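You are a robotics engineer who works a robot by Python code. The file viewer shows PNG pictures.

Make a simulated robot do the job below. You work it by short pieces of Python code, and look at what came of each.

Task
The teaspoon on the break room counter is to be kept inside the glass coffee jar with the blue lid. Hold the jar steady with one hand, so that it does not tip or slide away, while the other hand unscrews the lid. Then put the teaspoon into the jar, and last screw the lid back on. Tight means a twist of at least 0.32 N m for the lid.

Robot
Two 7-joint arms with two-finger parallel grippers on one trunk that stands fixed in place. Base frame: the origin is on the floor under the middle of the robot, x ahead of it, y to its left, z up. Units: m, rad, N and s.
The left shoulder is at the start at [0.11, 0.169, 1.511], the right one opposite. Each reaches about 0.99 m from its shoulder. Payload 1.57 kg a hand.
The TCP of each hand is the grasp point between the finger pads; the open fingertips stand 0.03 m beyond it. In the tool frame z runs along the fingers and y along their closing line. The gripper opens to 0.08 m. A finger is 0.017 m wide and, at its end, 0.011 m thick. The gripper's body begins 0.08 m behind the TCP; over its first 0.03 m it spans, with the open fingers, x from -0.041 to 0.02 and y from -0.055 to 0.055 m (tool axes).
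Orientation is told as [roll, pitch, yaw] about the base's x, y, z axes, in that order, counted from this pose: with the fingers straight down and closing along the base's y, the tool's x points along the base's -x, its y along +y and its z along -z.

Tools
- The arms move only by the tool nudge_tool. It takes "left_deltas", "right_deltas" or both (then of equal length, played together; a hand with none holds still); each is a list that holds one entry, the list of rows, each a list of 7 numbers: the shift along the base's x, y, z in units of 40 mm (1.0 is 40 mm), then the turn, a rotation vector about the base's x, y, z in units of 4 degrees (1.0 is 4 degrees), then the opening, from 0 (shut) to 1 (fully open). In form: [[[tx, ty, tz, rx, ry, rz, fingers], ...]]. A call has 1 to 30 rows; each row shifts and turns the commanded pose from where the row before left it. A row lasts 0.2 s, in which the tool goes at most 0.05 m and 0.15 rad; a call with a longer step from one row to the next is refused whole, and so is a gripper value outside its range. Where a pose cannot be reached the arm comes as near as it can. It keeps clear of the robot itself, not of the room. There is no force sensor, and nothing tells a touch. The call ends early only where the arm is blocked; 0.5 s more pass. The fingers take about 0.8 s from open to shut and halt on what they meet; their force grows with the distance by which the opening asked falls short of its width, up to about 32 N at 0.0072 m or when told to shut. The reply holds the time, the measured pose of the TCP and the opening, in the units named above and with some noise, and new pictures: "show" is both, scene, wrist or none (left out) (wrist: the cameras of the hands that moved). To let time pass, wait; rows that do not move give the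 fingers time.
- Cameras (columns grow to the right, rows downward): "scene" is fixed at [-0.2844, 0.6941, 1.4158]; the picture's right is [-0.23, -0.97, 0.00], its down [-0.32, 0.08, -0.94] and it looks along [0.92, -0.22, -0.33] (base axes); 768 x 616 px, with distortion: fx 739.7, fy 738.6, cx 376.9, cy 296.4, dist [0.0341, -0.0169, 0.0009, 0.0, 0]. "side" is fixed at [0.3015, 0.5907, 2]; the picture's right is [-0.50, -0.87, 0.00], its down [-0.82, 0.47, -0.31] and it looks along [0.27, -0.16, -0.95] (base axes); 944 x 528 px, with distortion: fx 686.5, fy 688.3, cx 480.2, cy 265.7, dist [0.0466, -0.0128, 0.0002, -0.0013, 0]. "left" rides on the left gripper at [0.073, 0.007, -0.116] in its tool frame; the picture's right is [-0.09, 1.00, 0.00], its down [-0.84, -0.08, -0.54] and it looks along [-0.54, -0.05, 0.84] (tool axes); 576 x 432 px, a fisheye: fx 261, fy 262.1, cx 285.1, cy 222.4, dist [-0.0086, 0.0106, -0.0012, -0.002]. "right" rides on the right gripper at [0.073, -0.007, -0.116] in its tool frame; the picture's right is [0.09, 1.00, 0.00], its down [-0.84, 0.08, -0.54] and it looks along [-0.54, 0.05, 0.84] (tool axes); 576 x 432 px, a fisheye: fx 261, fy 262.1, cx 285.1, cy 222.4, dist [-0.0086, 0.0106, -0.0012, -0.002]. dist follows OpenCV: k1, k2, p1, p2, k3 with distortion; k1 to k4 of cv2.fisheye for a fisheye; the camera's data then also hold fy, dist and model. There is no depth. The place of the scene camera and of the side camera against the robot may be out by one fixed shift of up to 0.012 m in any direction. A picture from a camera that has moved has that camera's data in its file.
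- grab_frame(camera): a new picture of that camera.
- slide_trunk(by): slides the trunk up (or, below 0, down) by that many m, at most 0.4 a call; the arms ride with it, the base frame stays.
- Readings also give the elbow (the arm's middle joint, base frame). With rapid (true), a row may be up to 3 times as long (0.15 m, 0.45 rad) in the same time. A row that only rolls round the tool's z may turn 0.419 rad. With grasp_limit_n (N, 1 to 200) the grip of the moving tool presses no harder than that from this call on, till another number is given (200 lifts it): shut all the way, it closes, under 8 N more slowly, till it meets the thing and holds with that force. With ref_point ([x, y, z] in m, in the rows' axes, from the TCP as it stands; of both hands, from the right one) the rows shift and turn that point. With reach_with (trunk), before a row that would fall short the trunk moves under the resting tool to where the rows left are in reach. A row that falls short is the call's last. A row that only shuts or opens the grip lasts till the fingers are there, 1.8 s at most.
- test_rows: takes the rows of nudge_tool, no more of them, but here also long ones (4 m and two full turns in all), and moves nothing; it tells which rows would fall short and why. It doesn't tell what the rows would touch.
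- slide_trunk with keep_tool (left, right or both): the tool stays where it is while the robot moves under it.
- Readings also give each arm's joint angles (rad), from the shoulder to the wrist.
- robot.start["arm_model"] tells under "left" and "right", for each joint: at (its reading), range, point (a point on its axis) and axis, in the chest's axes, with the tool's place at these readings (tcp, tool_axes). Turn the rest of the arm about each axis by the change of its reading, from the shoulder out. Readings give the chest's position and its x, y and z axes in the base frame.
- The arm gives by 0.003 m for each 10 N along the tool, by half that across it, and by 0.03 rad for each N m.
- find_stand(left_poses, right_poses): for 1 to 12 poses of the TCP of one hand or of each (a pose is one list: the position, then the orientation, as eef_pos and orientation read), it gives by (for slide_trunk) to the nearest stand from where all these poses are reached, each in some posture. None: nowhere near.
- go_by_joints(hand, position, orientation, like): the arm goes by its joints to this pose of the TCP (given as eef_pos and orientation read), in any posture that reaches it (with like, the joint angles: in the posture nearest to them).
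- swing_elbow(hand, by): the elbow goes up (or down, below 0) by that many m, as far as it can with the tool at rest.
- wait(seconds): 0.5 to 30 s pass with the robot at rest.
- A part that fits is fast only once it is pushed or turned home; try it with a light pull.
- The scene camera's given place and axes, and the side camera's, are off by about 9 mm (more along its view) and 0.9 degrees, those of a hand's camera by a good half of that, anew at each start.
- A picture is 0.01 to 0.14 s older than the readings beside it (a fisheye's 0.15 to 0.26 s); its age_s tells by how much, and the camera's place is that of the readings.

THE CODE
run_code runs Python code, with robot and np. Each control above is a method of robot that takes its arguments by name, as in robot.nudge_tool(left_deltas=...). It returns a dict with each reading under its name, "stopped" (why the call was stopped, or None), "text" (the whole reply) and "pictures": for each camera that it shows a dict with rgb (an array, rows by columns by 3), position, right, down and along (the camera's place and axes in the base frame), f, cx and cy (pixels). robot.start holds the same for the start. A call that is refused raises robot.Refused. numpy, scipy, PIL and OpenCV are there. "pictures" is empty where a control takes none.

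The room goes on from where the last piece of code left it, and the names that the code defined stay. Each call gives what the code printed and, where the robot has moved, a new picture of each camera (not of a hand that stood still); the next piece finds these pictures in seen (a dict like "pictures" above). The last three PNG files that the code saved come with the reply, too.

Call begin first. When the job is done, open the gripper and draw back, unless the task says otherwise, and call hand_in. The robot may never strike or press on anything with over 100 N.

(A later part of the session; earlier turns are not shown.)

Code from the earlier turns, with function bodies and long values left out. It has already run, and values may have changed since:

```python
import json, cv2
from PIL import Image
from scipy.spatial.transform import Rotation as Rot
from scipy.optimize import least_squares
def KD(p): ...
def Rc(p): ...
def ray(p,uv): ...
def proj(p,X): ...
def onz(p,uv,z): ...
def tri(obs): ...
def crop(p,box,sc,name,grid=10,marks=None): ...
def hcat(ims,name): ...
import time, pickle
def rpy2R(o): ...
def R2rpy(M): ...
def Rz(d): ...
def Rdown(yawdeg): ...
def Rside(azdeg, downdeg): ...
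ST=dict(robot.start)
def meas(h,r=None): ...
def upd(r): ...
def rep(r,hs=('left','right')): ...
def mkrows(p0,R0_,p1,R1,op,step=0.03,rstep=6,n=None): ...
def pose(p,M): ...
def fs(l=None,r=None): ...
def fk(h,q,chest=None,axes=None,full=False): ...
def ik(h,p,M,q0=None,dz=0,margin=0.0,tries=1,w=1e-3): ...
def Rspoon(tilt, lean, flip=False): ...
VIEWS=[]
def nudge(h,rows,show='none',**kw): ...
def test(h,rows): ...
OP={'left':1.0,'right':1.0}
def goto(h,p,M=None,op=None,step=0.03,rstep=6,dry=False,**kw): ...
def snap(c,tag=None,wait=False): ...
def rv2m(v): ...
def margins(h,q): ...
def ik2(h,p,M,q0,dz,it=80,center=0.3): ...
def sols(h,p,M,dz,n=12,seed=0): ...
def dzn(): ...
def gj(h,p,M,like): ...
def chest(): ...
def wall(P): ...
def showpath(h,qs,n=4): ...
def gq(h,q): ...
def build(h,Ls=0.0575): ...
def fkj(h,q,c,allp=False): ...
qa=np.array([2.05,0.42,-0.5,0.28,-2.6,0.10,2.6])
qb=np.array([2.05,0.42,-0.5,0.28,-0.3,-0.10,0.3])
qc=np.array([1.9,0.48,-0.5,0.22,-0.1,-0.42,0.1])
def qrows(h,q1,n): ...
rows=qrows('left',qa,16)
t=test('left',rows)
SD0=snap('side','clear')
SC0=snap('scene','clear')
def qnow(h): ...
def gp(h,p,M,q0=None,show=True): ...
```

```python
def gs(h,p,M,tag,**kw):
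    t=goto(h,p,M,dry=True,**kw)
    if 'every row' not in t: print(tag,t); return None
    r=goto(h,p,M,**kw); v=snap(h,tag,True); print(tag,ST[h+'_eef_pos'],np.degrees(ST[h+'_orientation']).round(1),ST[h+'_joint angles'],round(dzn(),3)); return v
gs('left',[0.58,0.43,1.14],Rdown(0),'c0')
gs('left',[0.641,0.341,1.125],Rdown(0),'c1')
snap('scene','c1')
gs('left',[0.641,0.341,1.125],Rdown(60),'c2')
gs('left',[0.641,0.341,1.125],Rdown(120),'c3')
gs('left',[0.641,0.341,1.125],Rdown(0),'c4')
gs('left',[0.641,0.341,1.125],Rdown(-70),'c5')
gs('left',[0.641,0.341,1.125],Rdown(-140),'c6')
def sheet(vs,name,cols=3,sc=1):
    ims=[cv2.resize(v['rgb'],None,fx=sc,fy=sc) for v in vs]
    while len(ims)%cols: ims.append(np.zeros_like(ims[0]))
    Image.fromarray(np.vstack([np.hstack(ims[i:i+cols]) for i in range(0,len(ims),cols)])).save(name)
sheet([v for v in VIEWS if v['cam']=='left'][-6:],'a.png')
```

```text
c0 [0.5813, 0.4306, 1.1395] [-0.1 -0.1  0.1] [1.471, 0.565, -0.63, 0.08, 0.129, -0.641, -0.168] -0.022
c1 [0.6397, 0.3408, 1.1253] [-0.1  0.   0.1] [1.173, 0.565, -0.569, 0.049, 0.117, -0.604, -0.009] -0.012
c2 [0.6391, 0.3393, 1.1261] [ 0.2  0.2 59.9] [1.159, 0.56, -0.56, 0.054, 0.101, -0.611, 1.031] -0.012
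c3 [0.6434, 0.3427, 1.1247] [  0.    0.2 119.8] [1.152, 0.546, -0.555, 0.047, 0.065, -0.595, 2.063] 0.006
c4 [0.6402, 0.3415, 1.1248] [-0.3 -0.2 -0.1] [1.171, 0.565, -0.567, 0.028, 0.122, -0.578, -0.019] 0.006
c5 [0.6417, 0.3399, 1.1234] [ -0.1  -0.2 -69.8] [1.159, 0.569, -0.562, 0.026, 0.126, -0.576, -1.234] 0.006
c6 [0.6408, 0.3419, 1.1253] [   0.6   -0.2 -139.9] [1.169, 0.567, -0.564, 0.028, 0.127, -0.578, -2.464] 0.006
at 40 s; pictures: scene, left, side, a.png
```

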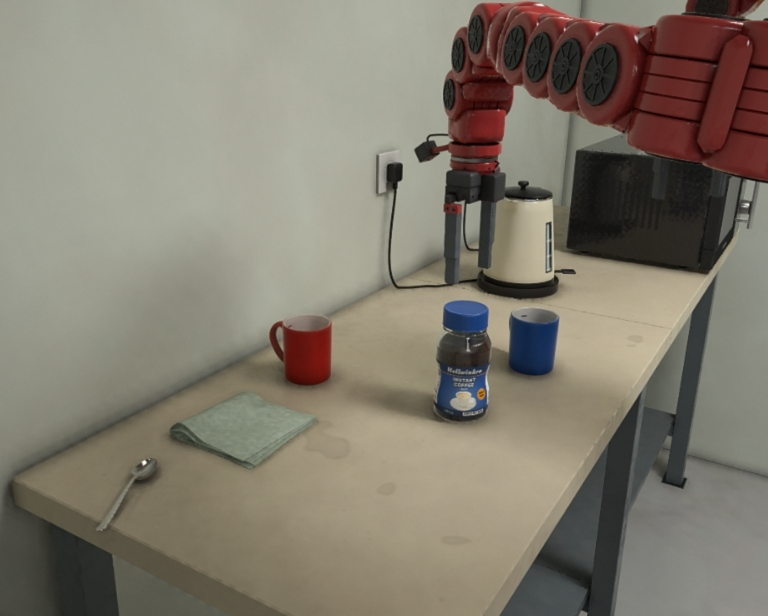

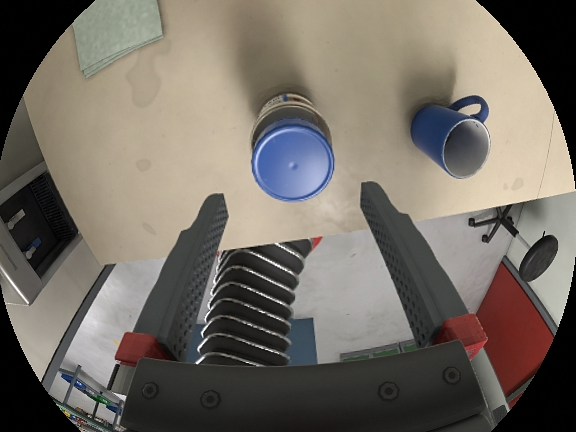

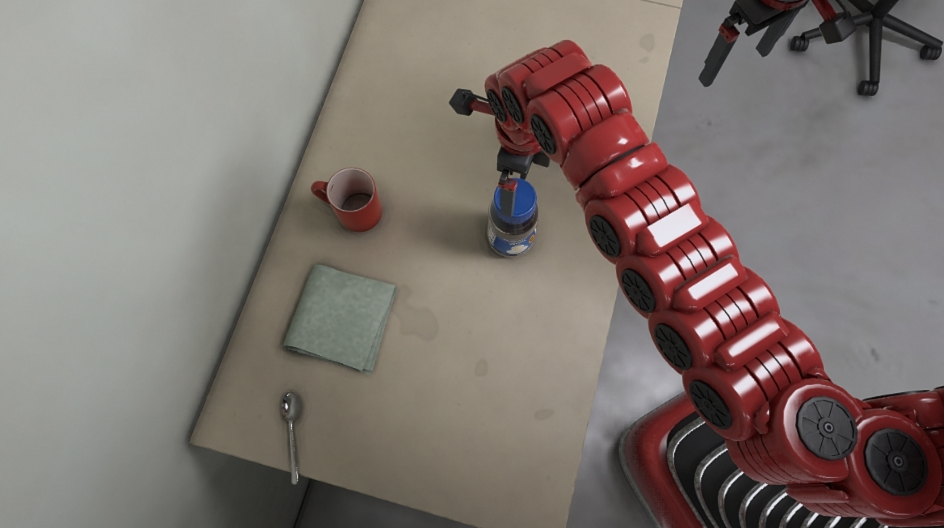

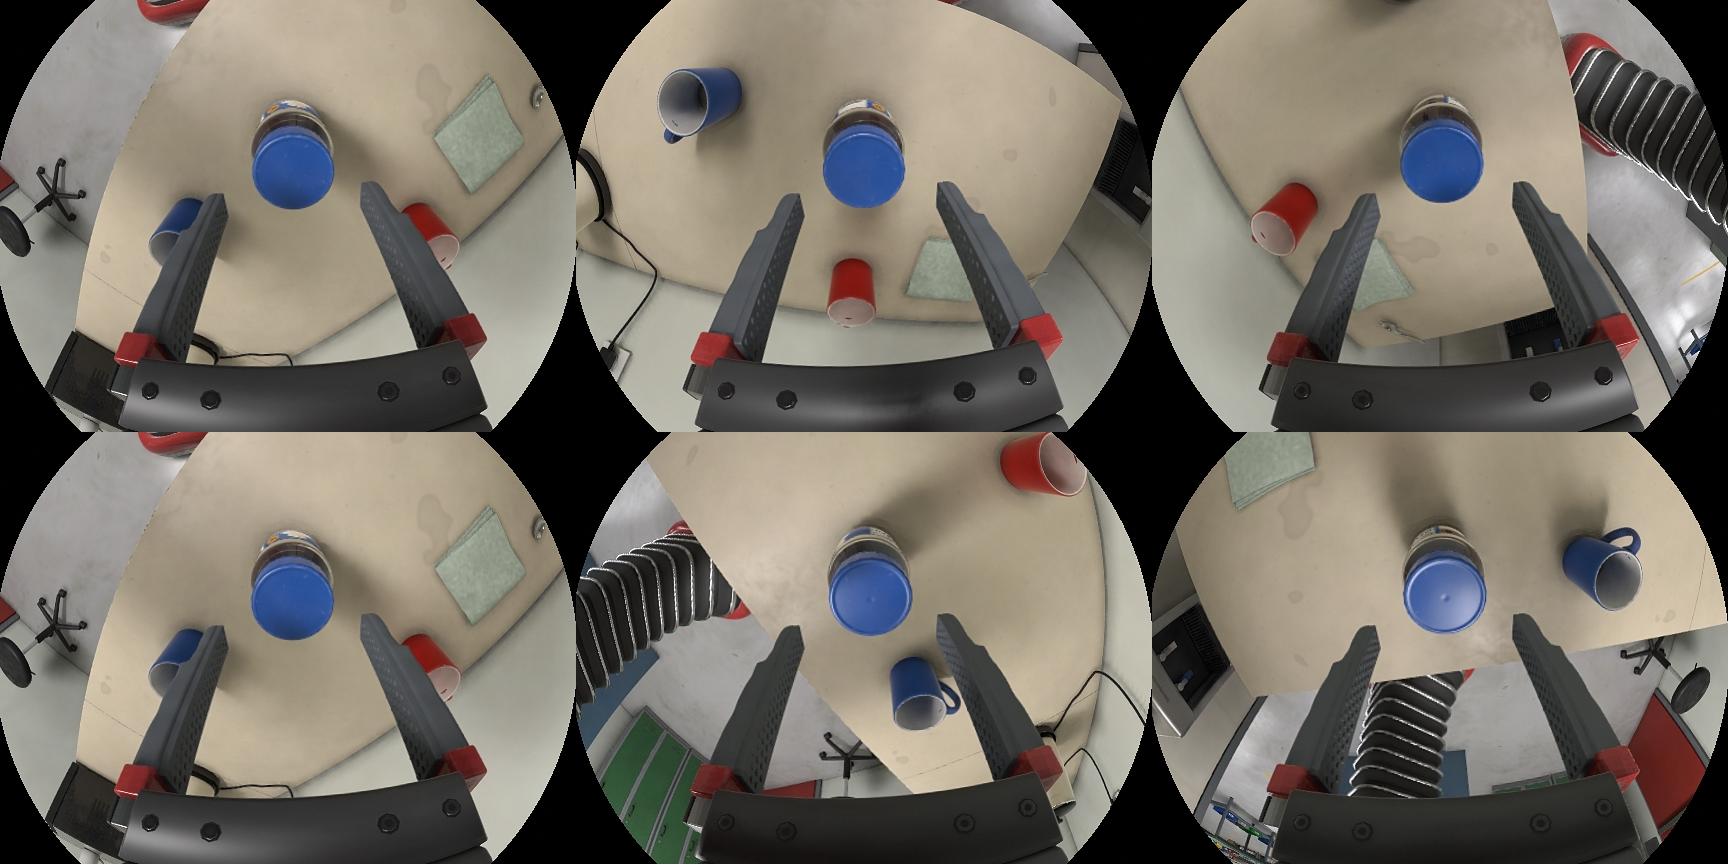

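```python
gs('left',[0.641,0.341,1.125],Rdown(-20),'c7')
gs('left',[0.641,0.341,1.10],Rdown(0),'c8')
snap('scene','c8')
gs('left',[0.56,0.33,1.12],Rdown(0),'c9')
gs('left',[0.58,0.40,1.16],Rdown(-30),'c10')
gs('left',[0.55,0.44,1.10],Rdown(-50),'c11')
gs('left',[0.52,0.46,1.02],Rdown(-45),'c12')
snap('scene','c12');snap('side','c12')
sheet([v for v in VIEWS if v['cam']=='left'][-6:],'a.png')
```

```text
c7 [0.6418, 0.3412, 1.1266] [ -0.5  -0.2 -20.1] [1.159, 0.527, -0.56, 0.047, 0.017, -0.588, -0.386] 0.026
c8 [0.6397, 0.34, 1.0995] [-0.1  0.3 -0.3] [1.155, 0.51, -0.562, 0.037, -0.04, -0.567, -0.042] 0.026
c9 left hand would fall short: row 2, 3 (row 2: joint 3, 6 at its end (1 is at the shoulder); short by 0.027 m and 0.0 rad; no clear posture reaches the last pose from here; it does with the tool turned by [-0.192, 0.192, 0.0] rad about the base axes; with reach_with the robot looks for a place from which the rows are in reach)
c10 left hand would fall short: row 4, 5 (row 4: joint 3, 6 at its end (1 is at the shoulder); short by 0.014 m and 0.07 rad; the last pose is in reach with the trunk moved by -0.1 m; with reach_with the robot looks for a place from which the rows are in reach)
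c11 left hand would fall short: row 6, 7, 8, 9 (row 6: joint 3, 6 at its end (1 is at the shoulder); short by 0.005 m and 0.035 rad; no clear posture reaches the last pose from here; it does with the tool turned by [-0.175, 0.192, 0.0] rad about the base axes; with reach_with the robot looks for a place from which the rows are in reach)
c12 [0.5194, 0.4615, 1.0209] [ -0.1   0.1 -44.9] [1.26, 0.225, -0.565, 0.278, -0.887, -0.665, -1.587] 0.026
at 50 s; pictures: scene, left, side, a.png
```

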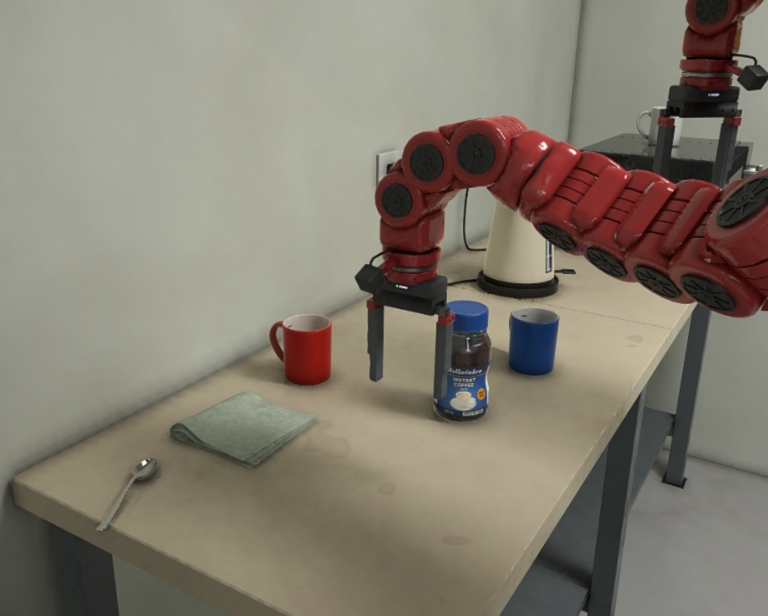

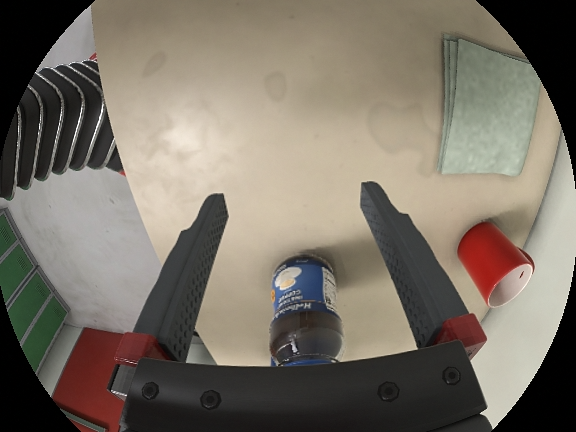

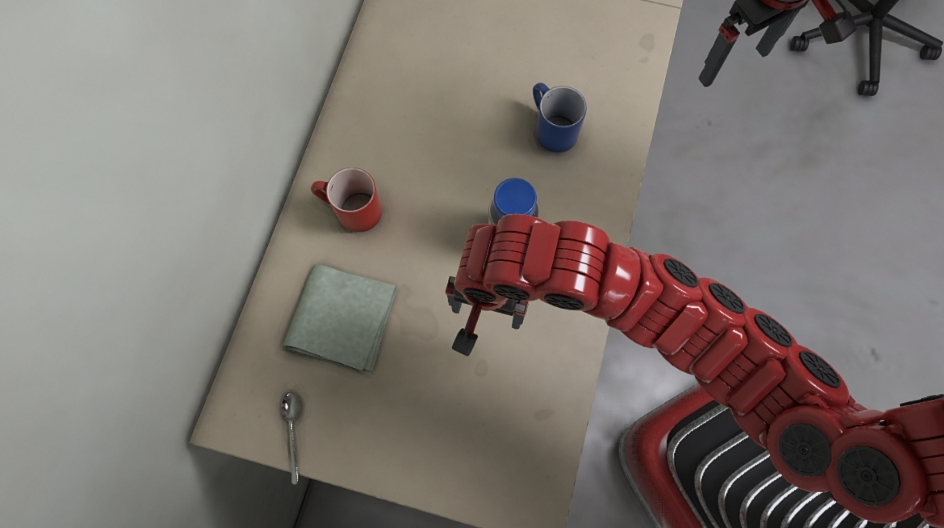

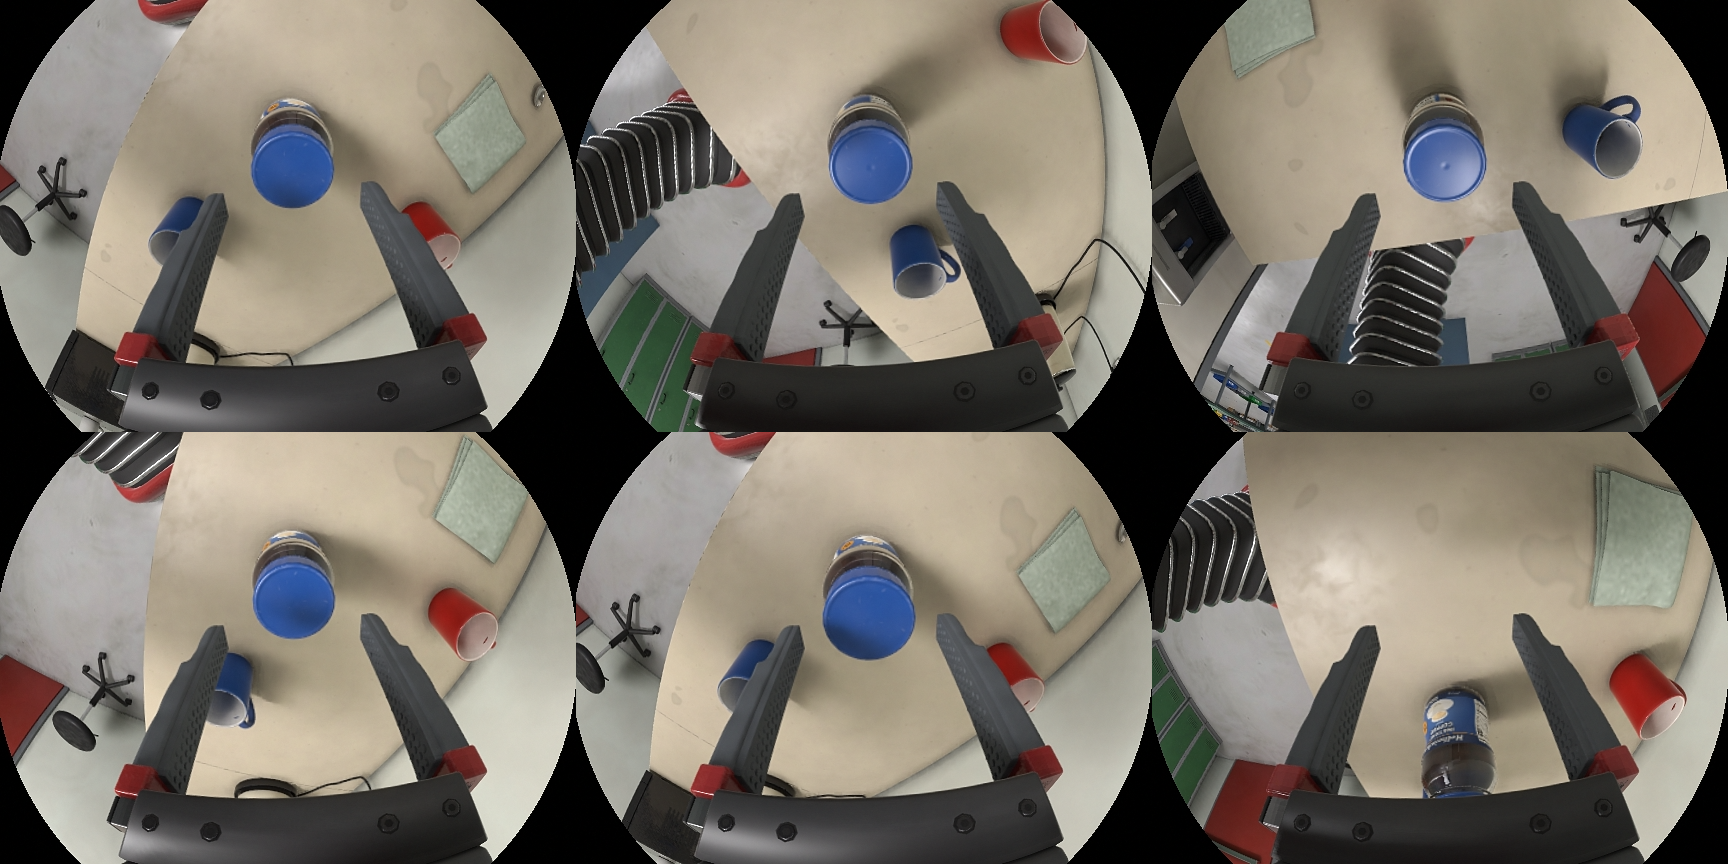

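```python
def gs(h,p,M,tag,**kw):
    t=goto(h,p,M,dry=True,**kw)
    if 'every row' not in t: raise RuntimeError(str(tag)+' '+t)
    r=goto(h,p,M,**kw); v=snap(h,tag,True); print(tag,ST[h+'_eef_pos'],np.degrees(ST[h+'_orientation']).round(1),ST[h+'_joint angles'],round(dzn(),3))
    if r['stopped'] or 'out of reach' in r['text'] or 'block' in r['text']: raise RuntimeError(r['text'])
    return v
def V(cam,tag): return [v for v in VIEWS if v['cam']==cam and v['tag']==tag][-1]
def shift(a,b,box):
    x0,y0,x1,y1=box
    A=cv2.cvtColor(a['rgb'],cv2.COLOR_RGB2GRAY).astype(np.float32);B=cv2.cvtColor(b['rgb'],cv2.COLOR_RGB2GRAY).astype(np.float32)
    W=np.array([[1,0,x0],[0,1,y0]],np.float32)
    cc,W=cv2.findTransformECC(A[y0:y1,x0:x1].copy(),B,W,cv2.MOTION_TRANSLATION,(3,100,1e-6),None,1)
    return round(cc,3),(W[:,2]-[x0,y0]).round(2)
print(shift(SC0,V('scene','c12'),(458,296,497,425)),shift(SD0,V('side','c12'),(488,172,542,210)))
hcat([crop(SC0,(410,285,520,435),5,None),crop(V('scene','c12'),(410,285,520,435),5,None)],'a.png')
```

```text
(0.988, array([0., 0.])) (0.998, array([-0.03,  0.  ]))
at 50 s; pictures: a.png
```

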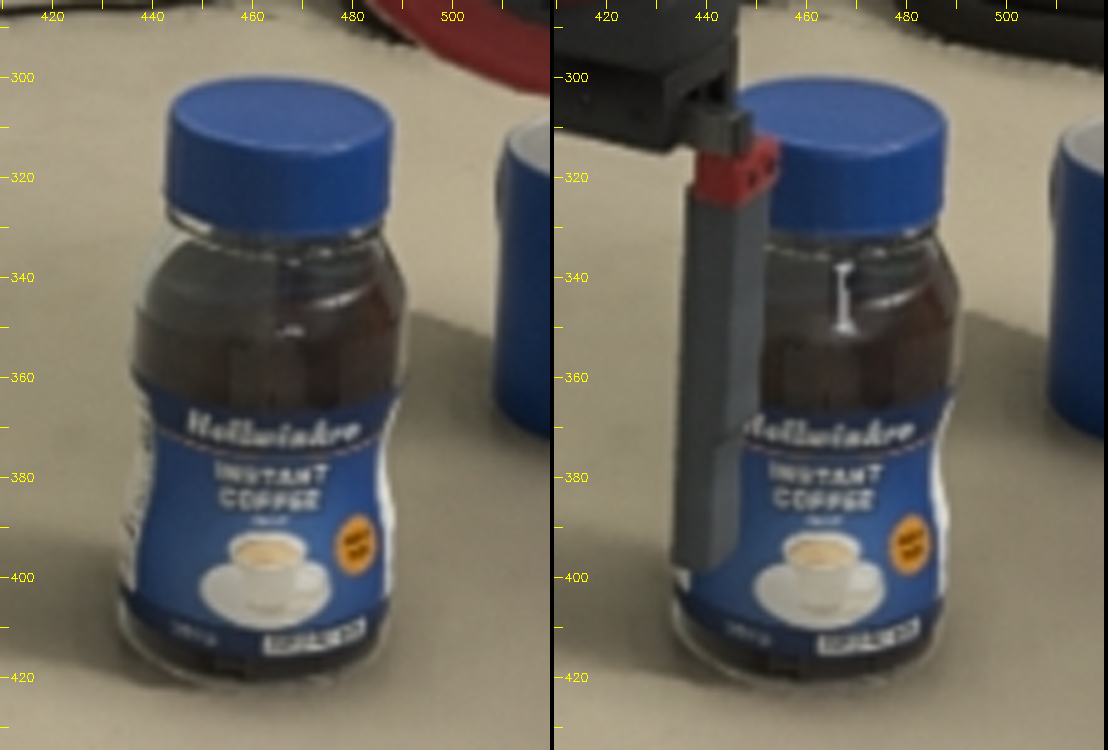

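```python
def rays_cam(p,uv):
    uv=np.atleast_2d(uv).astype(float);K,D=KD(p)
    if p['model']=='fisheye':
        x=(uv[:,0]-K[0,2])/K[0,0];y=(uv[:,1]-K[1,2])/K[1,1];td=np.maximum(np.hypot(x,y),1e-9);t=td
        for i in range(20): t=td/(1+D[0]*t**2+D[1]*t**4+D[2]*t**6+D[3]*t**8)
        return np.stack([np.sin(t)*x/td,np.sin(t)*y/td,np.cos(t)],1)
    n=cv2.undistortPoints(uv.reshape(-1,1,2),K,D).reshape(-1,2);d=np.c_[n,np.ones(len(n))];return d/np.linalg.norm(d,axis=1)[:,None]
CAL={c:np.zeros(6) for c in('left','right','scene','side')}
def orth(M): return Rot.from_matrix(M).as_matrix()
def cal(v,x=None):
    x=CAL[v['cam']] if x is None else x
    Rm=orth(Rc(v));w=dict(v);w['position']=np.array(v['position'])+Rm@x[:3];R2=Rm@rv2m(x[3:6])
    w['right'],w['down'],w['along']=R2.T;return w
def selfmask(v):
    H,W=v['rgb'].shape[:2];m=np.zeros((H,W),np.uint8)
    if v['cam'] in('scene','side'): return m+255
    cv2.circle(m,(285,222),278,255,-1)
    if v['cam']=='left':
        ps=[[(205,186),(236,186),(234,222),(195,358),(300,358),(408,345),(352,210),(354,174),(386,174),(420,210),(470,305),(492,310),(500,432),(98,432),(110,325),(128,322),(172,228)]]
    else:
        ps=[[(198,165),(224,165),(224,198),(178,304),(280,316),(376,314),(336,208),(340,177),(368,177),(402,225),(438,298),(458,305),(480,432),(70,432),(55,335),(95,300),(100,275),(165,196)]]
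    cv2.fillPoly(m,np.array(ps,np.int32),0);return m
sift=cv2.SIFT_create(contrastThreshold=0.012)
def feats(v):
    if 'kp' not in v:
        g=cv2.resize(cv2.cvtColor(v['rgb'],cv2.COLOR_RGB2GRAY),None,fx=2,fy=2,interpolation=cv2.INTER_CUBIC)
        m=selfmask(v);rgb=v['rgb'].astype(int)
        kp,de=sift.detectAndCompute(g,cv2.resize(m,None,fx=2,fy=2,interpolation=cv2.INTER_NEAREST))
        keep=[i for i,k in enumerate(kp) if k.size<24]
        v['kp']=(np.array([kp[i].pt for i in keep])+0.5-0.25)/2-0.5;v['de']=de[keep];v['rc']=rays_cam(v,v['kp'])
    return v['kp'],v['de']
def pairs(vs,th=0.035):
    out=[];bf=cv2.BFMatcher()
    for i in range(len(vs)):
        for j in range(i+1,len(vs)):
            a,b=vs[i],vs[j];feats(a);feats(b)
            ms=[m for m,n in bf.knnMatch(a['de'],b['de'],k=2) if m.distance<0.75*n.distance]
            if not ms: continue
            ia=np.array([m.queryIdx for m in ms]);ib=np.array([m.trainIdx for m in ms])
            A,B=cal(a),cal(b);da=a['rc'][ia]@Rc(A).T;db=b['rc'][ib]@Rc(B).T;t=B['position']-A['position']
            if np.linalg.norm(t)<0.02: continue
            t=t/np.linalg.norm(t);na=np.cross(t,da);nb=np.cross(t,db)
            e=np.einsum('ij,ij->i',na,db)/np.sqrt((na**2).sum(1)+(nb**2).sum(1))
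            ok=(np.abs(e)<th)&((db-da)@t<0.03)&((da*db).sum(1)>0.3)
            if ok.sum()>3: out.append((i,j,a['rc'][ia[ok]],b['rc'][ib[ok]]))
    return out
def lidcontour(v,X):
    c=proj(cal(v),X);rgb=v['rgb'].astype(np.float32)
    b=(rgb[...,2]-rgb[...,0])/(rgb.sum(2)+30)
    S=4;B=cv2.resize(b,None,fx=S,fy=S,interpolation=cv2.INTER_CUBIC)
    m=(B>0.09).astype(np.uint8);m=cv2.morphologyEx(m,cv2.MORPH_OPEN,np.ones((9,9),np.uint8))
    n,lab=cv2.connectedComponents(m);l=lab[int((c[1]+.5)*S),int((c[0]+.5)*S)]
    cs,_=cv2.findContours((lab==l).astype(np.uint8),cv2.RETR_EXTERNAL,cv2.CHAIN_APPROX_NONE)
    return (max(cs,key=len)[::6,0]+.5)/S-.5
LV=[v for v in VIEWS if v['cam']=='left']
PR=pairs(LV);print(len(LV),[v['tag'] for v in LV],sum(len(p[2]) for p in PR))
ims=[]
for v in LV:
    if v['tag'] in('c0','c1','c2','c3','c4','c5','c6','c7','c8'):
        v['lc']=lidcontour(v,[0.641,0.341,1.05]);c=proj(v,[0.641,0.341,1.05]);ims.append(crop(v,(c[0]-60,c[1]-70,c[0]+60,c[1]+50),3,None,0,v['lc']))
hcat(ims[:5],'a.png');hcat(ims[5:],'b.png')
```

```text
11 ['v1', 'c0', 'c1', 'c2', 'c3', 'c4', 'c5', 'c6', 'c7', 'c8', 'c12'] 3080
at 50 s; pictures: a.png, b.png
```

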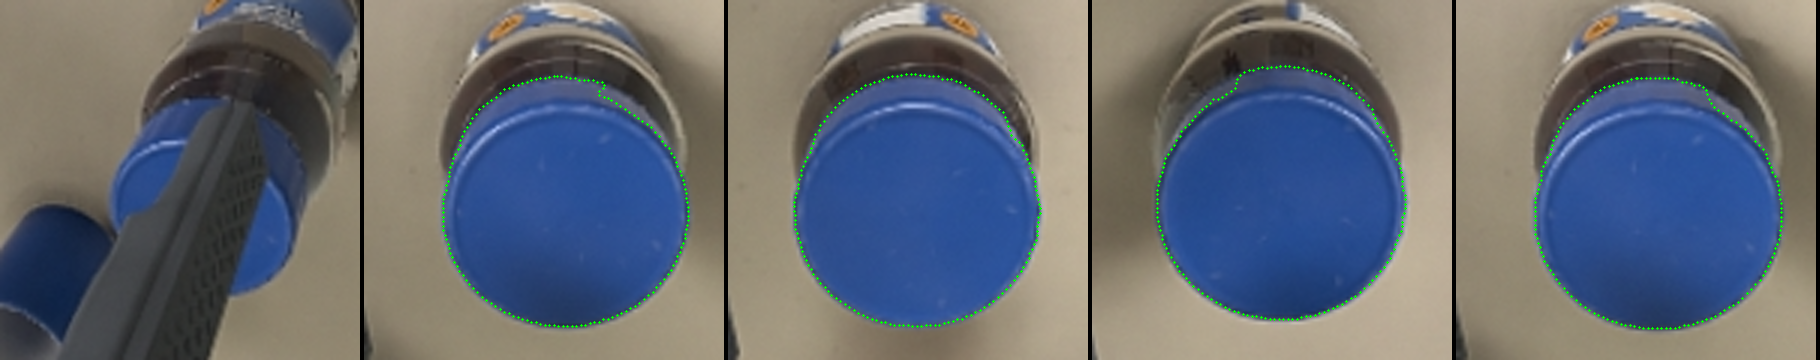

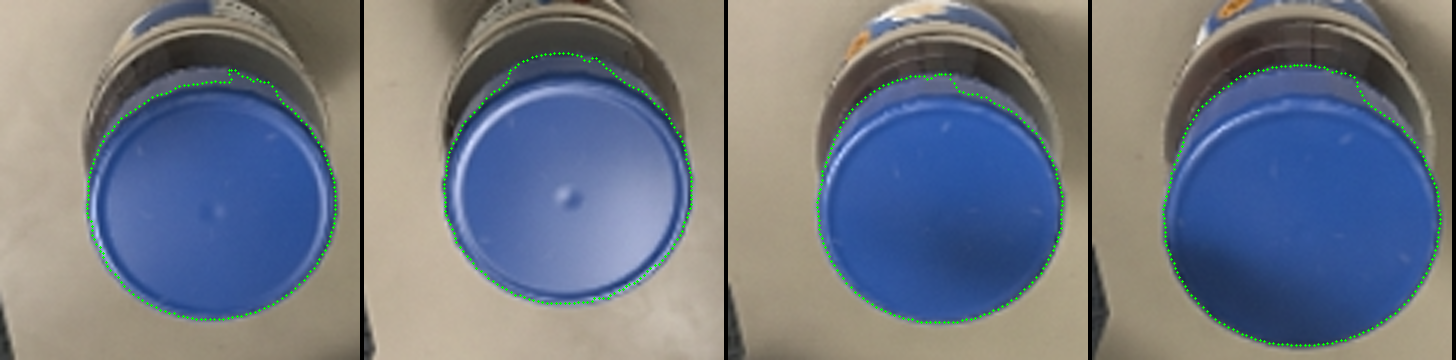

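```python
def cyl_res(o,d,cx,cy,zt,r,h):
    a=o[:2]+d[:,:2]*((zt-o[2])/d[:,2])[:,None]-[cx,cy];b=o[:2]+d[:,:2]*((zt-h-o[2])/d[:,2])[:,None]-[cx,cy]
    ab=b-a;s=np.clip(-(a*ab).sum(1)/np.maximum((ab*ab).sum(1),1e-12),0,1)
    return np.linalg.norm(a+ab*s[:,None],axis=1)-r
def BA(vs,PR,lid0,x0=None,sp=0.0004,sr=0.0015,lidfix=False):
    n=len(vs);R0s=[orth(Rc(v)) for v in vs];p0s=[np.array(v['position']) for v in vs]
    lcs={i:rays_cam(v,v['lc']) for i,v in enumerate(vs) if v.get('lc') is not None}
    def f(x):
        Rs=[R0s[i]@rv2m(x[3:6]+x[11+6*i+3:11+6*i+6]) for i in range(n)];ps=[p0s[i]+R0s[i]@(x[:3]+x[11+6*i:11+6*i+3]) for i in range(n)]
        res=[]
        for i,j,a,b in PR:
            da=a@Rs[i].T;db=b@Rs[j].T;t=ps[j]-ps[i];t/=np.linalg.norm(t);na=np.cross(t,da);nb=np.cross(t,db)
            res.append((na*db).sum(1)/np.sqrt((na**2).sum(1)+(nb**2).sum(1))/0.0012)
        for i,c in lcs.items(): res.append(cyl_res(ps[i],c@Rs[i].T,*x[6:11])/0.0004)
        res=np.concatenate(res);res=np.sign(res)*np.sqrt(np.log1p(res**2))
        e=x[11:].reshape(n,6)
        return np.r_[res,(e[:,:3]/sp).ravel(),(e[:,3:]/sr).ravel(),x[:3]/0.004,x[3:6]/0.008,(x[6:11]-lid0)/(0.0002 if lidfix else 0.02)]
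    x=np.r_[np.zeros(6) if x0 is None else x0,lid0,np.zeros(6*n)]
    s=least_squares(f,x,x_scale=0.001,max_nfev=40)
    sdv=np.sqrt(np.diag(np.linalg.inv(s.jac.T@s.jac)))
    print('cam mm',(s.x[:3]*1e3).round(2),'deg',np.degrees(s.x[3:6]).round(2),'lid',s.x[6:11].round(4),'med',np.median(np.abs(s.fun)).round(2))
    print('sd',(sdv[:11]*1e3).round(2))
    e=s.x[11:].reshape(n,6);print('view rms mm',(e[:,:3].std(0)*1e3).round(2),'deg',np.degrees(e[:,3:].std(0)).round(2))
    return s.x
V('left','c0')['lc']=None
t0=time.time()
x=BA(LV,PR,np.array([0.641,0.341,1.052,0.032,0.026]));print(time.time()-t0)
CAL['left']=x[:6];PR=pairs(LV,0.008);x=BA(LV,PR,x[6:11],x[:6]);CAL['left']=x[:6];LID=x[6:11].copy()
```

```text
cam mm [-4.15  0.16  1.38] deg [-0.47 -0.02 -0.11] lid [0.6444 0.3422 1.0531 0.0317 0.0272] med 0.47
sd [0.21 2.13 3.28 0.63 1.04 1.45 0.19 0.19 3.94 0.1  0.29]
view rms mm [0.5  0.56 0.6 ] deg [0.05 0.07 0.07]
5.958575248718262
cam mm [-4.17  0.18  1.34] deg [-0.47 -0.01 -0.12] lid [0.6444 0.3423 1.0532 0.0317 0.0272] med 0.42
sd [0.21 2.13 3.28 0.63 1.04 1.45 0.19 0.19 3.94 0.1  0.29]
view rms mm [0.49 0.55 0.6 ] deg [0.06 0.07 0.07]
at 50 s; pictures: none, as the robot has not moved
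```

```python
def persp(v,target,fov=70,size=700,up=(0,0,1)):
    w=cal(v);z=np.array(target,float)-w['position'];z/=np.linalg.norm(z);xx=np.cross(z,up);xx/=np.linalg.norm(xx);yy=np.cross(z,xx)
    f=size/2/np.tan(np.radians(fov/2));u,vv=np.meshgrid(np.arange(size)-size/2+.5,np.arange(size)-size/2+.5)
    D=u[...,None]*xx+vv[...,None]*yy+f*z;uv=proj(w,w['position']+D.reshape(-1,3)/f).reshape(size,size,2).astype(np.float32)
    im=cv2.remap(np.ascontiguousarray(v['rgb']),uv[...,0],uv[...,1],cv2.INTER_CUBIC)
    return dict(rgb=im,position=w['position'],right=xx,down=yy,along=z,f=f,fy=f,cx=size/2-.5,cy=size/2-.5,dist=np.zeros(5),model='radial')
a=persp(V('left','c6'),[0,1.0,0.7],90);b=persp(V('left','c3'),[0,1.0,0.7],90)
hcat([a['rgb'],b['rgb']],'a.png')
v=V('left','c12');hcat([crop(v,(185,180,245,240),12,None,5),crop(v,(350,170,410,230),12,None,5)],'b.png')
```

```text
at 50 s; pictures: a.png, b.png
```

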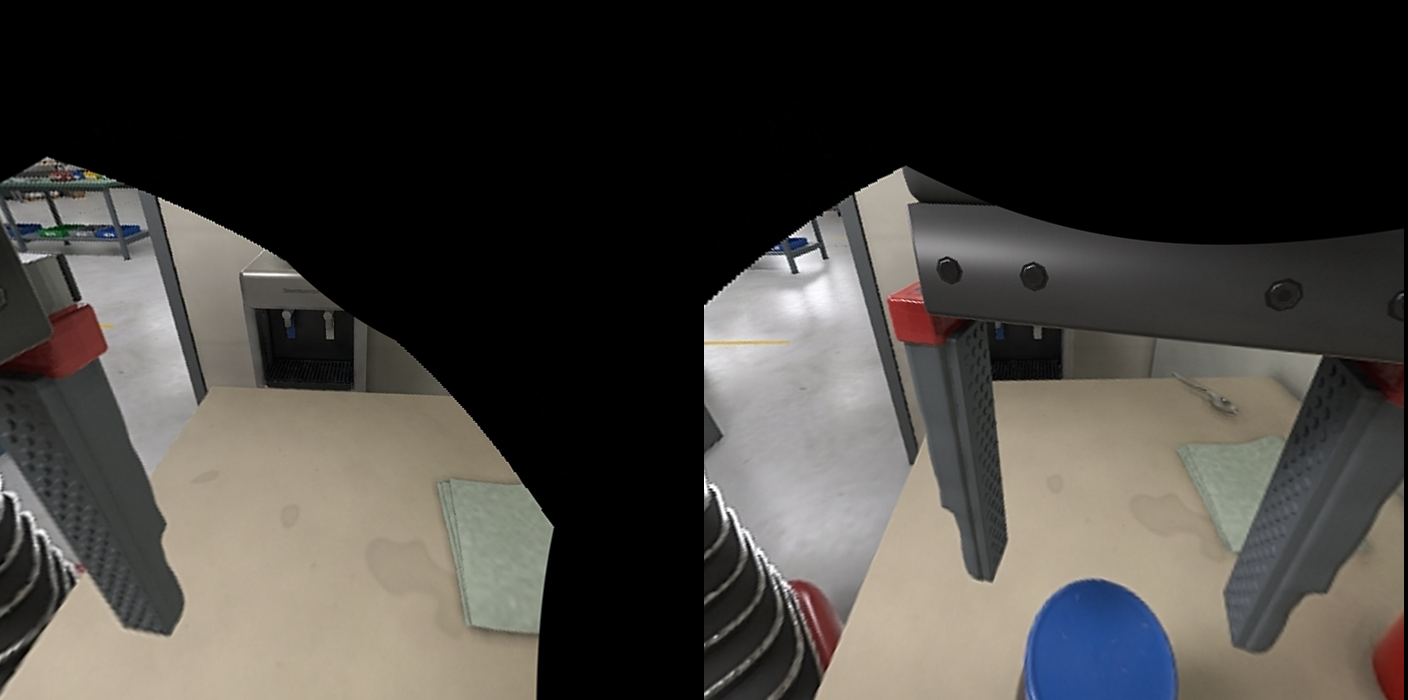

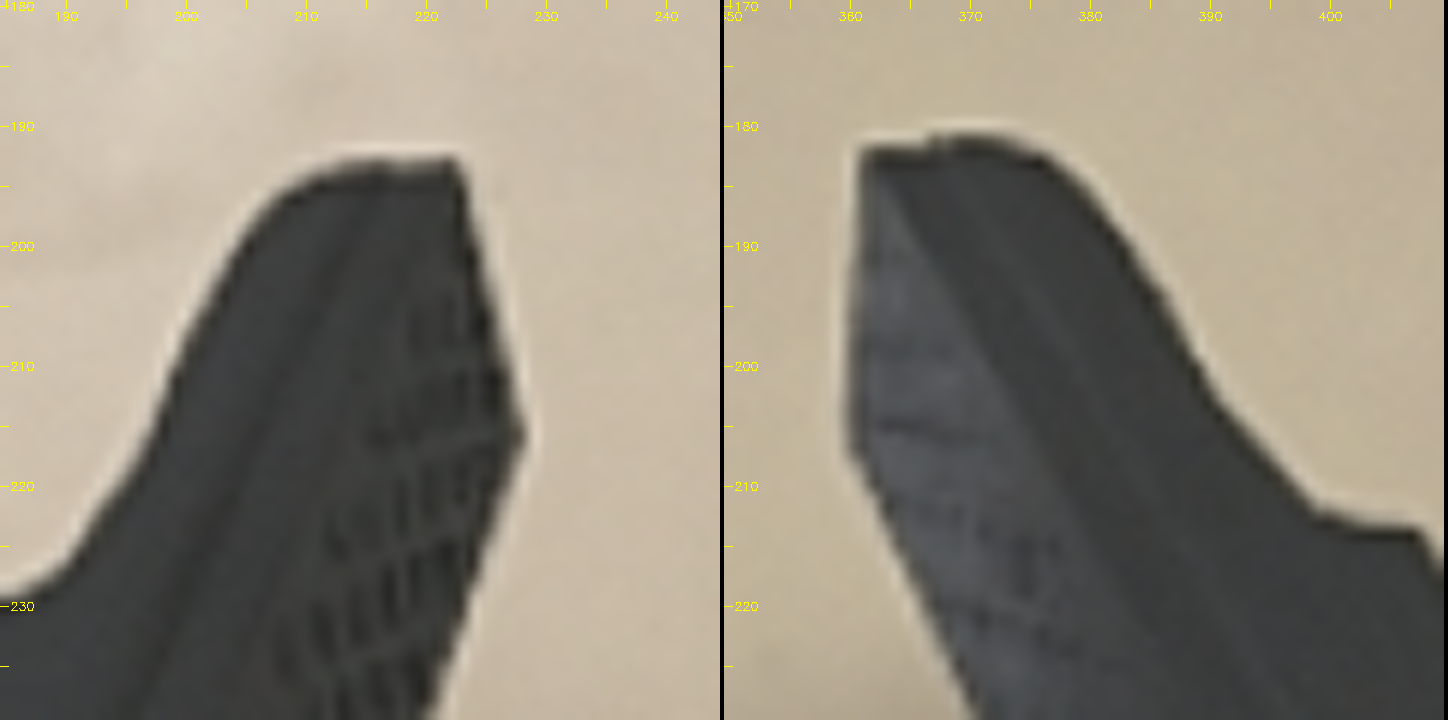

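```python
def toolpose(v): return meas(v['cam'],v['st'])
def tproj(v,Xt):
    p,M=toolpose(v);return proj(cal(v),p+np.atleast_2d(Xt)@M.T)
TIPS=np.array([[.0085,-.04,.03],[-.0085,-.04,.03],[.0085,.04,.03],[-.0085,.04,.03]])
obsL=np.array([(222.7,192.7),(228.3,216),(360.8,181.8),(359.7,206.8)])
print(tproj(v,TIPS).round(1))
p,M=toolpose(v)
for uv,t in zip(obsL,TIPS):
    o,d=ray(cal(v),uv);o=M.T@(o-p);d=M.T@d;print((o+d*(t[1]-o[1])/d[1]).round(4),(o+d*(0.03-o[2])/d[2]).round(4))
def Rtilt(az,dn,flip=False):
    M=Rside(az,dn); return M@np.diag([-1,-1,1.]) if flip else M
tip=np.array([0.49,0.815,0.90])
for az in (-22,-10,0,10,20,30):
    row=[]
    for dn in (15,30,45,60,75):
        M=Rtilt(az,dn);best=(9,0,0)
        for dz in (-0.05,-0.15,-0.25,-0.35):
            for qs in ([1.5,0.45,-0.2,0.0,0.5,-0.4,0],[1.3,0.45,0,0,-2.2,0.4,0]):
                e,q,pts=ik2('left',tip-0.03*M[:,2],M,np.array(qs),dz,it=40)
                if e<best[0]-1e-4: best=(e,dz,q)
        row.append('%d:%.3f(%.2f)'%(dn,best[0],best[1]))
    print(az,row)
```

```text
[[225.5 186.9]
 [230.6 210.2]
 [354.  176.5]
 [353.1 200.7]]
[ 0.0086 -0.04    0.0217] [ 0.0047 -0.0426  0.03  ]
[-0.008  -0.04    0.0221] [-0.0127 -0.0425  0.03  ]
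[0.0123 0.04   0.0139] [0.0046 0.0446 0.03  ]
[-0.0034  0.04    0.0133] [-0.0134  0.0448  0.03  ]
-22 ['15:0.105(-0.35)', '30:0.123(-0.35)', '45:0.111(-0.15)', '60:0.102(-0.15)', '75:0.115(-0.05)']
-10 ['15:0.073(-0.35)', '30:0.067(-0.35)', '45:0.069(-0.25)', '60:0.079(-0.15)', '75:0.082(-0.25)']
0 ['15:0.034(-0.35)', '30:0.038(-0.35)', '45:0.063(-0.25)', '60:0.066(-0.15)', '75:0.080(-0.15)']
10 ['15:0.000(-0.35)', '30:0.000(-0.35)', '45:0.027(-0.25)', '60:0.042(-0.15)', '75:0.081(-0.05)']
20 ['15:0.000(-0.25)', '30:0.000(-0.15)', '45:0.000(-0.25)', '60:0.027(-0.15)', '75:0.071(-0.15)']
30 ['15:0.000(-0.15)', '30:0.000(-0.15)', '45:0.000(-0.15)', '60:0.010(-0.25)', '75:0.067(-0.15)']
at 50 s; pictures: none, as the robot has not moved
```

```python
J=np.array([0.6444,0.3423,0.965])
for dz in (-0.03,-0.07,-0.1):
  for az in (40,50):
    for dn in (5,12):
        o,e=sols('right',J,Rside(az,dn),dz,n=8)
        print(dz,az,dn,round(e,3),[(round(m),q.round(2).tolist(),pts[3].round(2).tolist()) for m,q,pts in o[:2]])
print(ST['right_joint angles'])
qr1=np.array([0.3,0.5,-0.3,0.15,0.3,-0.35,1.0]);qr2=np.array([0.0,0.35,-0.1,0.2,0.4,-0.1,2.2])
showpath('right',[qnow('right'),qr1,qr2],3)
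```

```text
-0.03 40 5 0.0 [(57, [-0.58, 0.31, -0.12, -0.01, 0.17, 0.2, 2.86], [0.35, 0.06, 1.09])]
-0.03 40 12 0.0 [(66, [-0.75, 0.26, -0.03, 0.11, 0.69, 0.05, 2.44], [0.33, 0.05, 1.08]), (25, [-0.86, 0.26, 0.03, 0.11, -2.42, -0.05, -0.65], [0.33, 0.06, 1.08])]
-0.03 50 5 0.0 [(58, [-0.88, 0.31, 0.1, -0.0, -0.28, 0.2, -2.8], [0.36, 0.05, 1.09])]
-0.03 50 12 0.0 [(66, [-0.71, 0.26, 0.0, 0.11, -0.9, 0.07, -2.28], [0.35, 0.03, 1.08]), (37, [-0.68, 0.26, -0.01, 0.11, 2.22, -0.07, 0.85], [0.35, 0.03, 1.08])]
-0.07 40 5 0.0 [(69, [-0.83, 0.24, 0.01, 0.15, 0.6, 0.07, 2.58], [0.32, 0.05, 1.03]), (23, [-1.0, 0.24, 0.11, 0.14, -2.47, -0.07, -0.49], [0.32, 0.05, 1.03])]
-0.07 40 12 0.0 [(60, [-0.64, 0.23, -0.1, 0.19, -0.93, -0.05, -2.35], [0.32, 0.05, 1.04]), (37, [-1.32, 0.24, 0.31, 0.13, -1.14, -0.03, -1.53], [0.32, 0.05, 1.06])]
-0.07 50 5 0.0 [(69, [-0.66, 0.25, -0.03, 0.14, -0.81, 0.08, -2.4], [0.34, 0.03, 1.03]), (41, [-1.18, 0.26, 0.27, 0.08, -0.32, 0.12, -2.47], [0.34, 0.04, 1.05])]
-0.07 50 12 0.0 [(54, [-0.96, 0.24, 0.16, 0.17, -1.8, 0.06, -1.13], [0.35, 0.03, 1.04]), (33, [-1.28, 0.25, 0.34, 0.11, 2.2, -0.07, 1.39], [0.34, 0.04, 1.06])]
-0.1 40 5 0.0 [(63, [-0.93, 0.23, 0.08, 0.2, 1.6, 0.04, 1.68], [0.32, 0.04, 1.01]), (55, [-1.04, 0.23, 0.15, 0.19, -1.56, -0.04, -1.34], [0.32, 0.04, 1.01])]
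-0.1 40 12 0.0 [(63, [-0.92, 0.23, 0.08, 0.23, -0.34, -0.09, -2.66], [0.32, 0.05, 1.02]), (19, [-1.6, 0.24, 0.47, 0.08, -0.67, -0.01, -1.81], [0.31, 0.06, 1.06])]
-0.1 50 5 0.0 [(68, [-0.76, 0.23, 0.03, 0.19, -1.45, 0.05, -1.65], [0.34, 0.02, 1.01]), (46, [-0.96, 0.23, 0.16, 0.18, 2.05, -0.05, 1.32], [0.34, 0.02, 1.01])]
-0.1 50 12 0.0 [(38, [-1.16, 0.23, 0.3, 0.19, -2.0, 0.07, -0.71], [0.35, 0.02, 1.03]), (20, [-1.48, 0.24, 0.45, 0.09, 2.12, -0.08, 1.62], [0.34, 0.04, 1.05])]
[0.531, 0.604, -0.592, 0.091, 0.244, -0.67, 0.75]
[ 0.45  0.57 -0.49  0.11  0.26 -0.56  0.83] tcp [0.7  0.08 1.27] z [ 0.24  0.32 -0.91] wall 0.52 elb [ 0.48 -0.11  1.45] wr [0.65 0.01 1.47]
[ 0.38  0.53 -0.4   0.13  0.28 -0.46  0.92] tcp [0.79 0.08 1.32] z [ 0.5   0.5  -0.71] wall 0.45 elb [ 0.5  -0.13  1.43] wr [ 0.68 -0.02  1.47]
[ 0.3   0.5  -0.3   0.15  0.3  -0.35  1.  ] tcp [0.87 0.04 1.37] z [ 0.74  0.51 -0.44] wall 0.41 elb [ 0.51 -0.14  1.4 ] wr [ 0.71 -0.07  1.46]

[ 0.2   0.45 -0.23  0.17  0.33 -0.27  1.4 ] tcp [0.89 0.03 1.36] z [ 0.83  0.49 -0.26] wall 0.4 elb [ 0.51 -0.14  1.35] wr [ 0.72 -0.07  1.41]
[ 0.1   0.4  -0.17  0.18  0.37 -0.18  1.8 ] tcp [0.91 0.01 1.34] z [ 0.91  0.4  -0.11] wall 0.4 elb [ 0.5  -0.13  1.3 ] wr [ 0.71 -0.08  1.36]
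[ 0.    0.35 -0.1   0.2   0.4  -0.1   2.2 ] tcp [ 0.91 -0.02  1.31] z [0.96 0.28 0.02] wall 0.43 elb [ 0.49 -0.12  1.25] wr [ 0.7  -0.08  1.3 ]
at 50 s; pictures: none, as the robot has not moved
```

```python
qr1=np.array([0.7,0.5,-0.3,0.15,0.0,-0.35,0.3]);qr2=np.array([0.5,0.3,-0.1,0.27,-1.2,-0.05,-1.9])
showpath('right',[qnow('right'),qr1,qr2],3)
rows=qrows('right',qr1,12);t=test('right',rows);print(len(rows),t)
if 'every row' in t:
    r=nudge('right',rows);rep(r)
    gq('right',qr2)
```

```text
[ 0.59  0.57 -0.49  0.11  0.16 -0.56  0.6 ] tcp [ 0.74 -0.02  1.27] z [ 0.33  0.2  -0.92] wall 0.56 elb [ 0.49 -0.16  1.45] wr [ 0.67 -0.07  1.47]
[ 0.64  0.53 -0.4   0.13  0.08 -0.46  0.45] tcp [ 0.84 -0.16  1.31] z [ 0.66  0.16 -0.73] wall 0.58 elb [ 0.5  -0.23  1.43] wr [ 0.7  -0.19  1.47]
[ 0.7   0.5  -0.3   0.15  0.   -0.35  0.3 ] tcp [ 0.89 -0.34  1.36] z [ 0.87 -0.07 -0.48] wall 0.68 elb [ 0.49 -0.3   1.4 ] wr [ 0.7  -0.32  1.46]

[ 0.63  0.43 -0.23  0.19 -0.4  -0.25 -0.43] tcp [ 0.88 -0.45  1.37] z [ 0.89 -0.41 -0.21] wall 0.77 elb [ 0.49 -0.3   1.34] wr [ 0.69 -0.37  1.41]
[ 0.57  0.37 -0.17  0.23 -0.8  -0.15 -1.17] tcp [ 0.84 -0.51  1.38] z [ 0.82 -0.57  0.09] wall 0.85 elb [ 0.47 -0.3   1.28] wr [ 0.66 -0.39  1.36]
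[ 0.5   0.3  -0.1   0.27 -1.2  -0.05 -1.9 ] tcp [ 0.81 -0.49  1.38] z [ 0.81 -0.48  0.33] wall 0.85 elb [ 0.44 -0.3   1.22] wr [ 0.63 -0.38  1.31]

17 every row is in reach
left pos [0.5197, 0.4606, 1.0218] rpy [0.06, 0.06, -44.75] open 0.08 q [1.257, 0.23, -0.572, 0.283, -0.899, -0.675, -1.593] elb [0.3844, 0.3205, 1.2482]
right pos [0.8817, -0.3411, 1.3532] rpy [31.05, -54.89, -40.74] open 0.0798 q [0.733, 0.51, -0.318, 0.15, 0.007, -0.36, 0.312] elb [0.4861, -0.308, 1.3999]
t 55.1 stopped None
Traceback (most recent call last):
  File "code29", line 7, in <module>
    gq('right',qr2)
    ~~^^^^^^^^^^^^^
  File "code12", line 3, in gq
    P,M,_,pts=fkj(h,np.array(q),chest()); return gj(h,P,M,q)
                                                 ~~^^^^^^^^^
  File "code10", line 4, in gj
    r=robot.go_by_joints(hand=h,position=[float(x) for x in p],orientation=[float(x) for x in R2rpy(M)],like=[float(x) for x in like]); upd(r); rep(r,[h]); return r
Refused: it found no way there; nothing moved
at 55 s; pictures: scene, right, side
```

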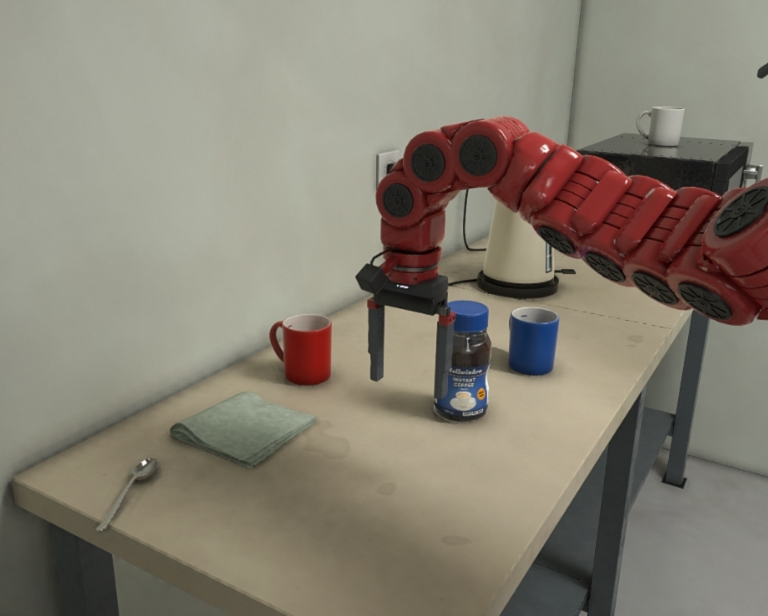

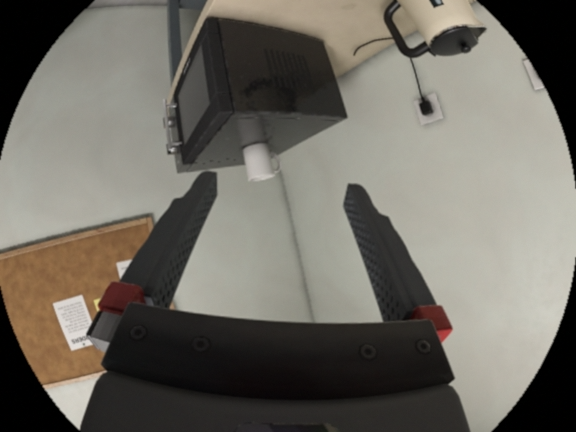

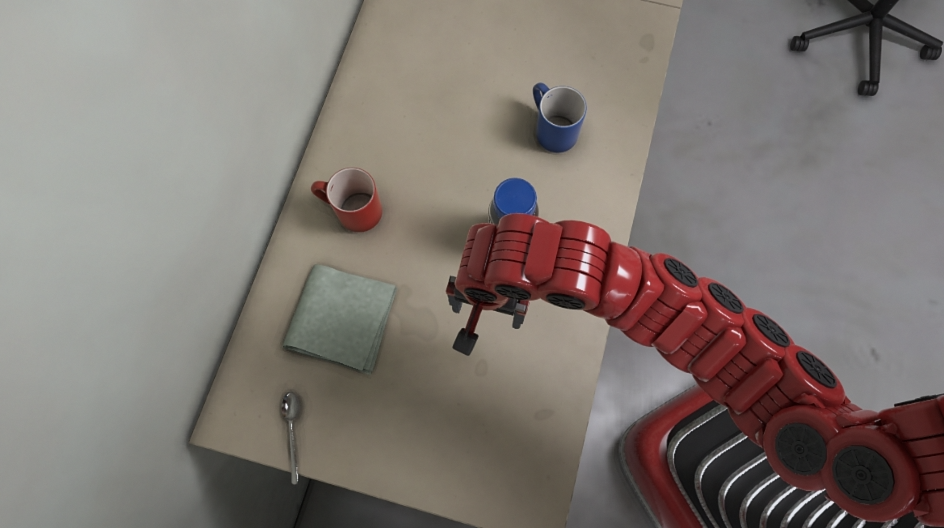

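```python
def qgo(h,q1,n,**kw):
    rows=qrows(h,q1,n)
    for i in range(0,len(rows),30):
        t=test(h,rows[i:i+30])
        if 'every row' not in t: raise RuntimeError(t)
        r=nudge(h,rows[i:i+30],**kw)
        if r['stopped'] or 'out of reach' in r['text']: raise RuntimeError(r['text'])
    rep(r,[h]);return r
qr2=np.array([0.6,0.28,-0.1,0.3,-0.6,-0.12,-2.2])
showpath('right',[qnow('right'),qr2],3)
qgo('right',qr2,14);
```

```text
[ 0.69  0.43 -0.25  0.2  -0.2  -0.28 -0.53] tcp [ 0.87 -0.45  1.35] z [ 0.91 -0.31 -0.28] wall 0.77 elb [ 0.48 -0.32  1.34] wr [ 0.68 -0.38  1.41]
[ 0.64  0.36 -0.17  0.25 -0.4  -0.2  -1.36] tcp [ 0.82 -0.53  1.33] z [ 0.85 -0.52 -0.07] wall 0.87 elb [ 0.45 -0.33  1.27] wr [ 0.64 -0.42  1.35]
[ 0.6   0.28 -0.1   0.3  -0.6  -0.12 -2.2 ] tcp [ 0.76 -0.57  1.32] z [ 0.77 -0.62  0.15] wall 0.94 elb [ 0.42 -0.32  1.2 ] wr [ 0.59 -0.43  1.29]

right pos [0.7632, -0.5687, 1.3154] rpy [-106.46, 57.75, 37.3] open 0.0798 q [1.257, 0.291, -0.548, 0.162, -1.913, -0.08, -1.354] elb [0.4003, -0.3301, 1.237]
t 61.4 stopped None
at 61 s; pictures: scene, right, side
```

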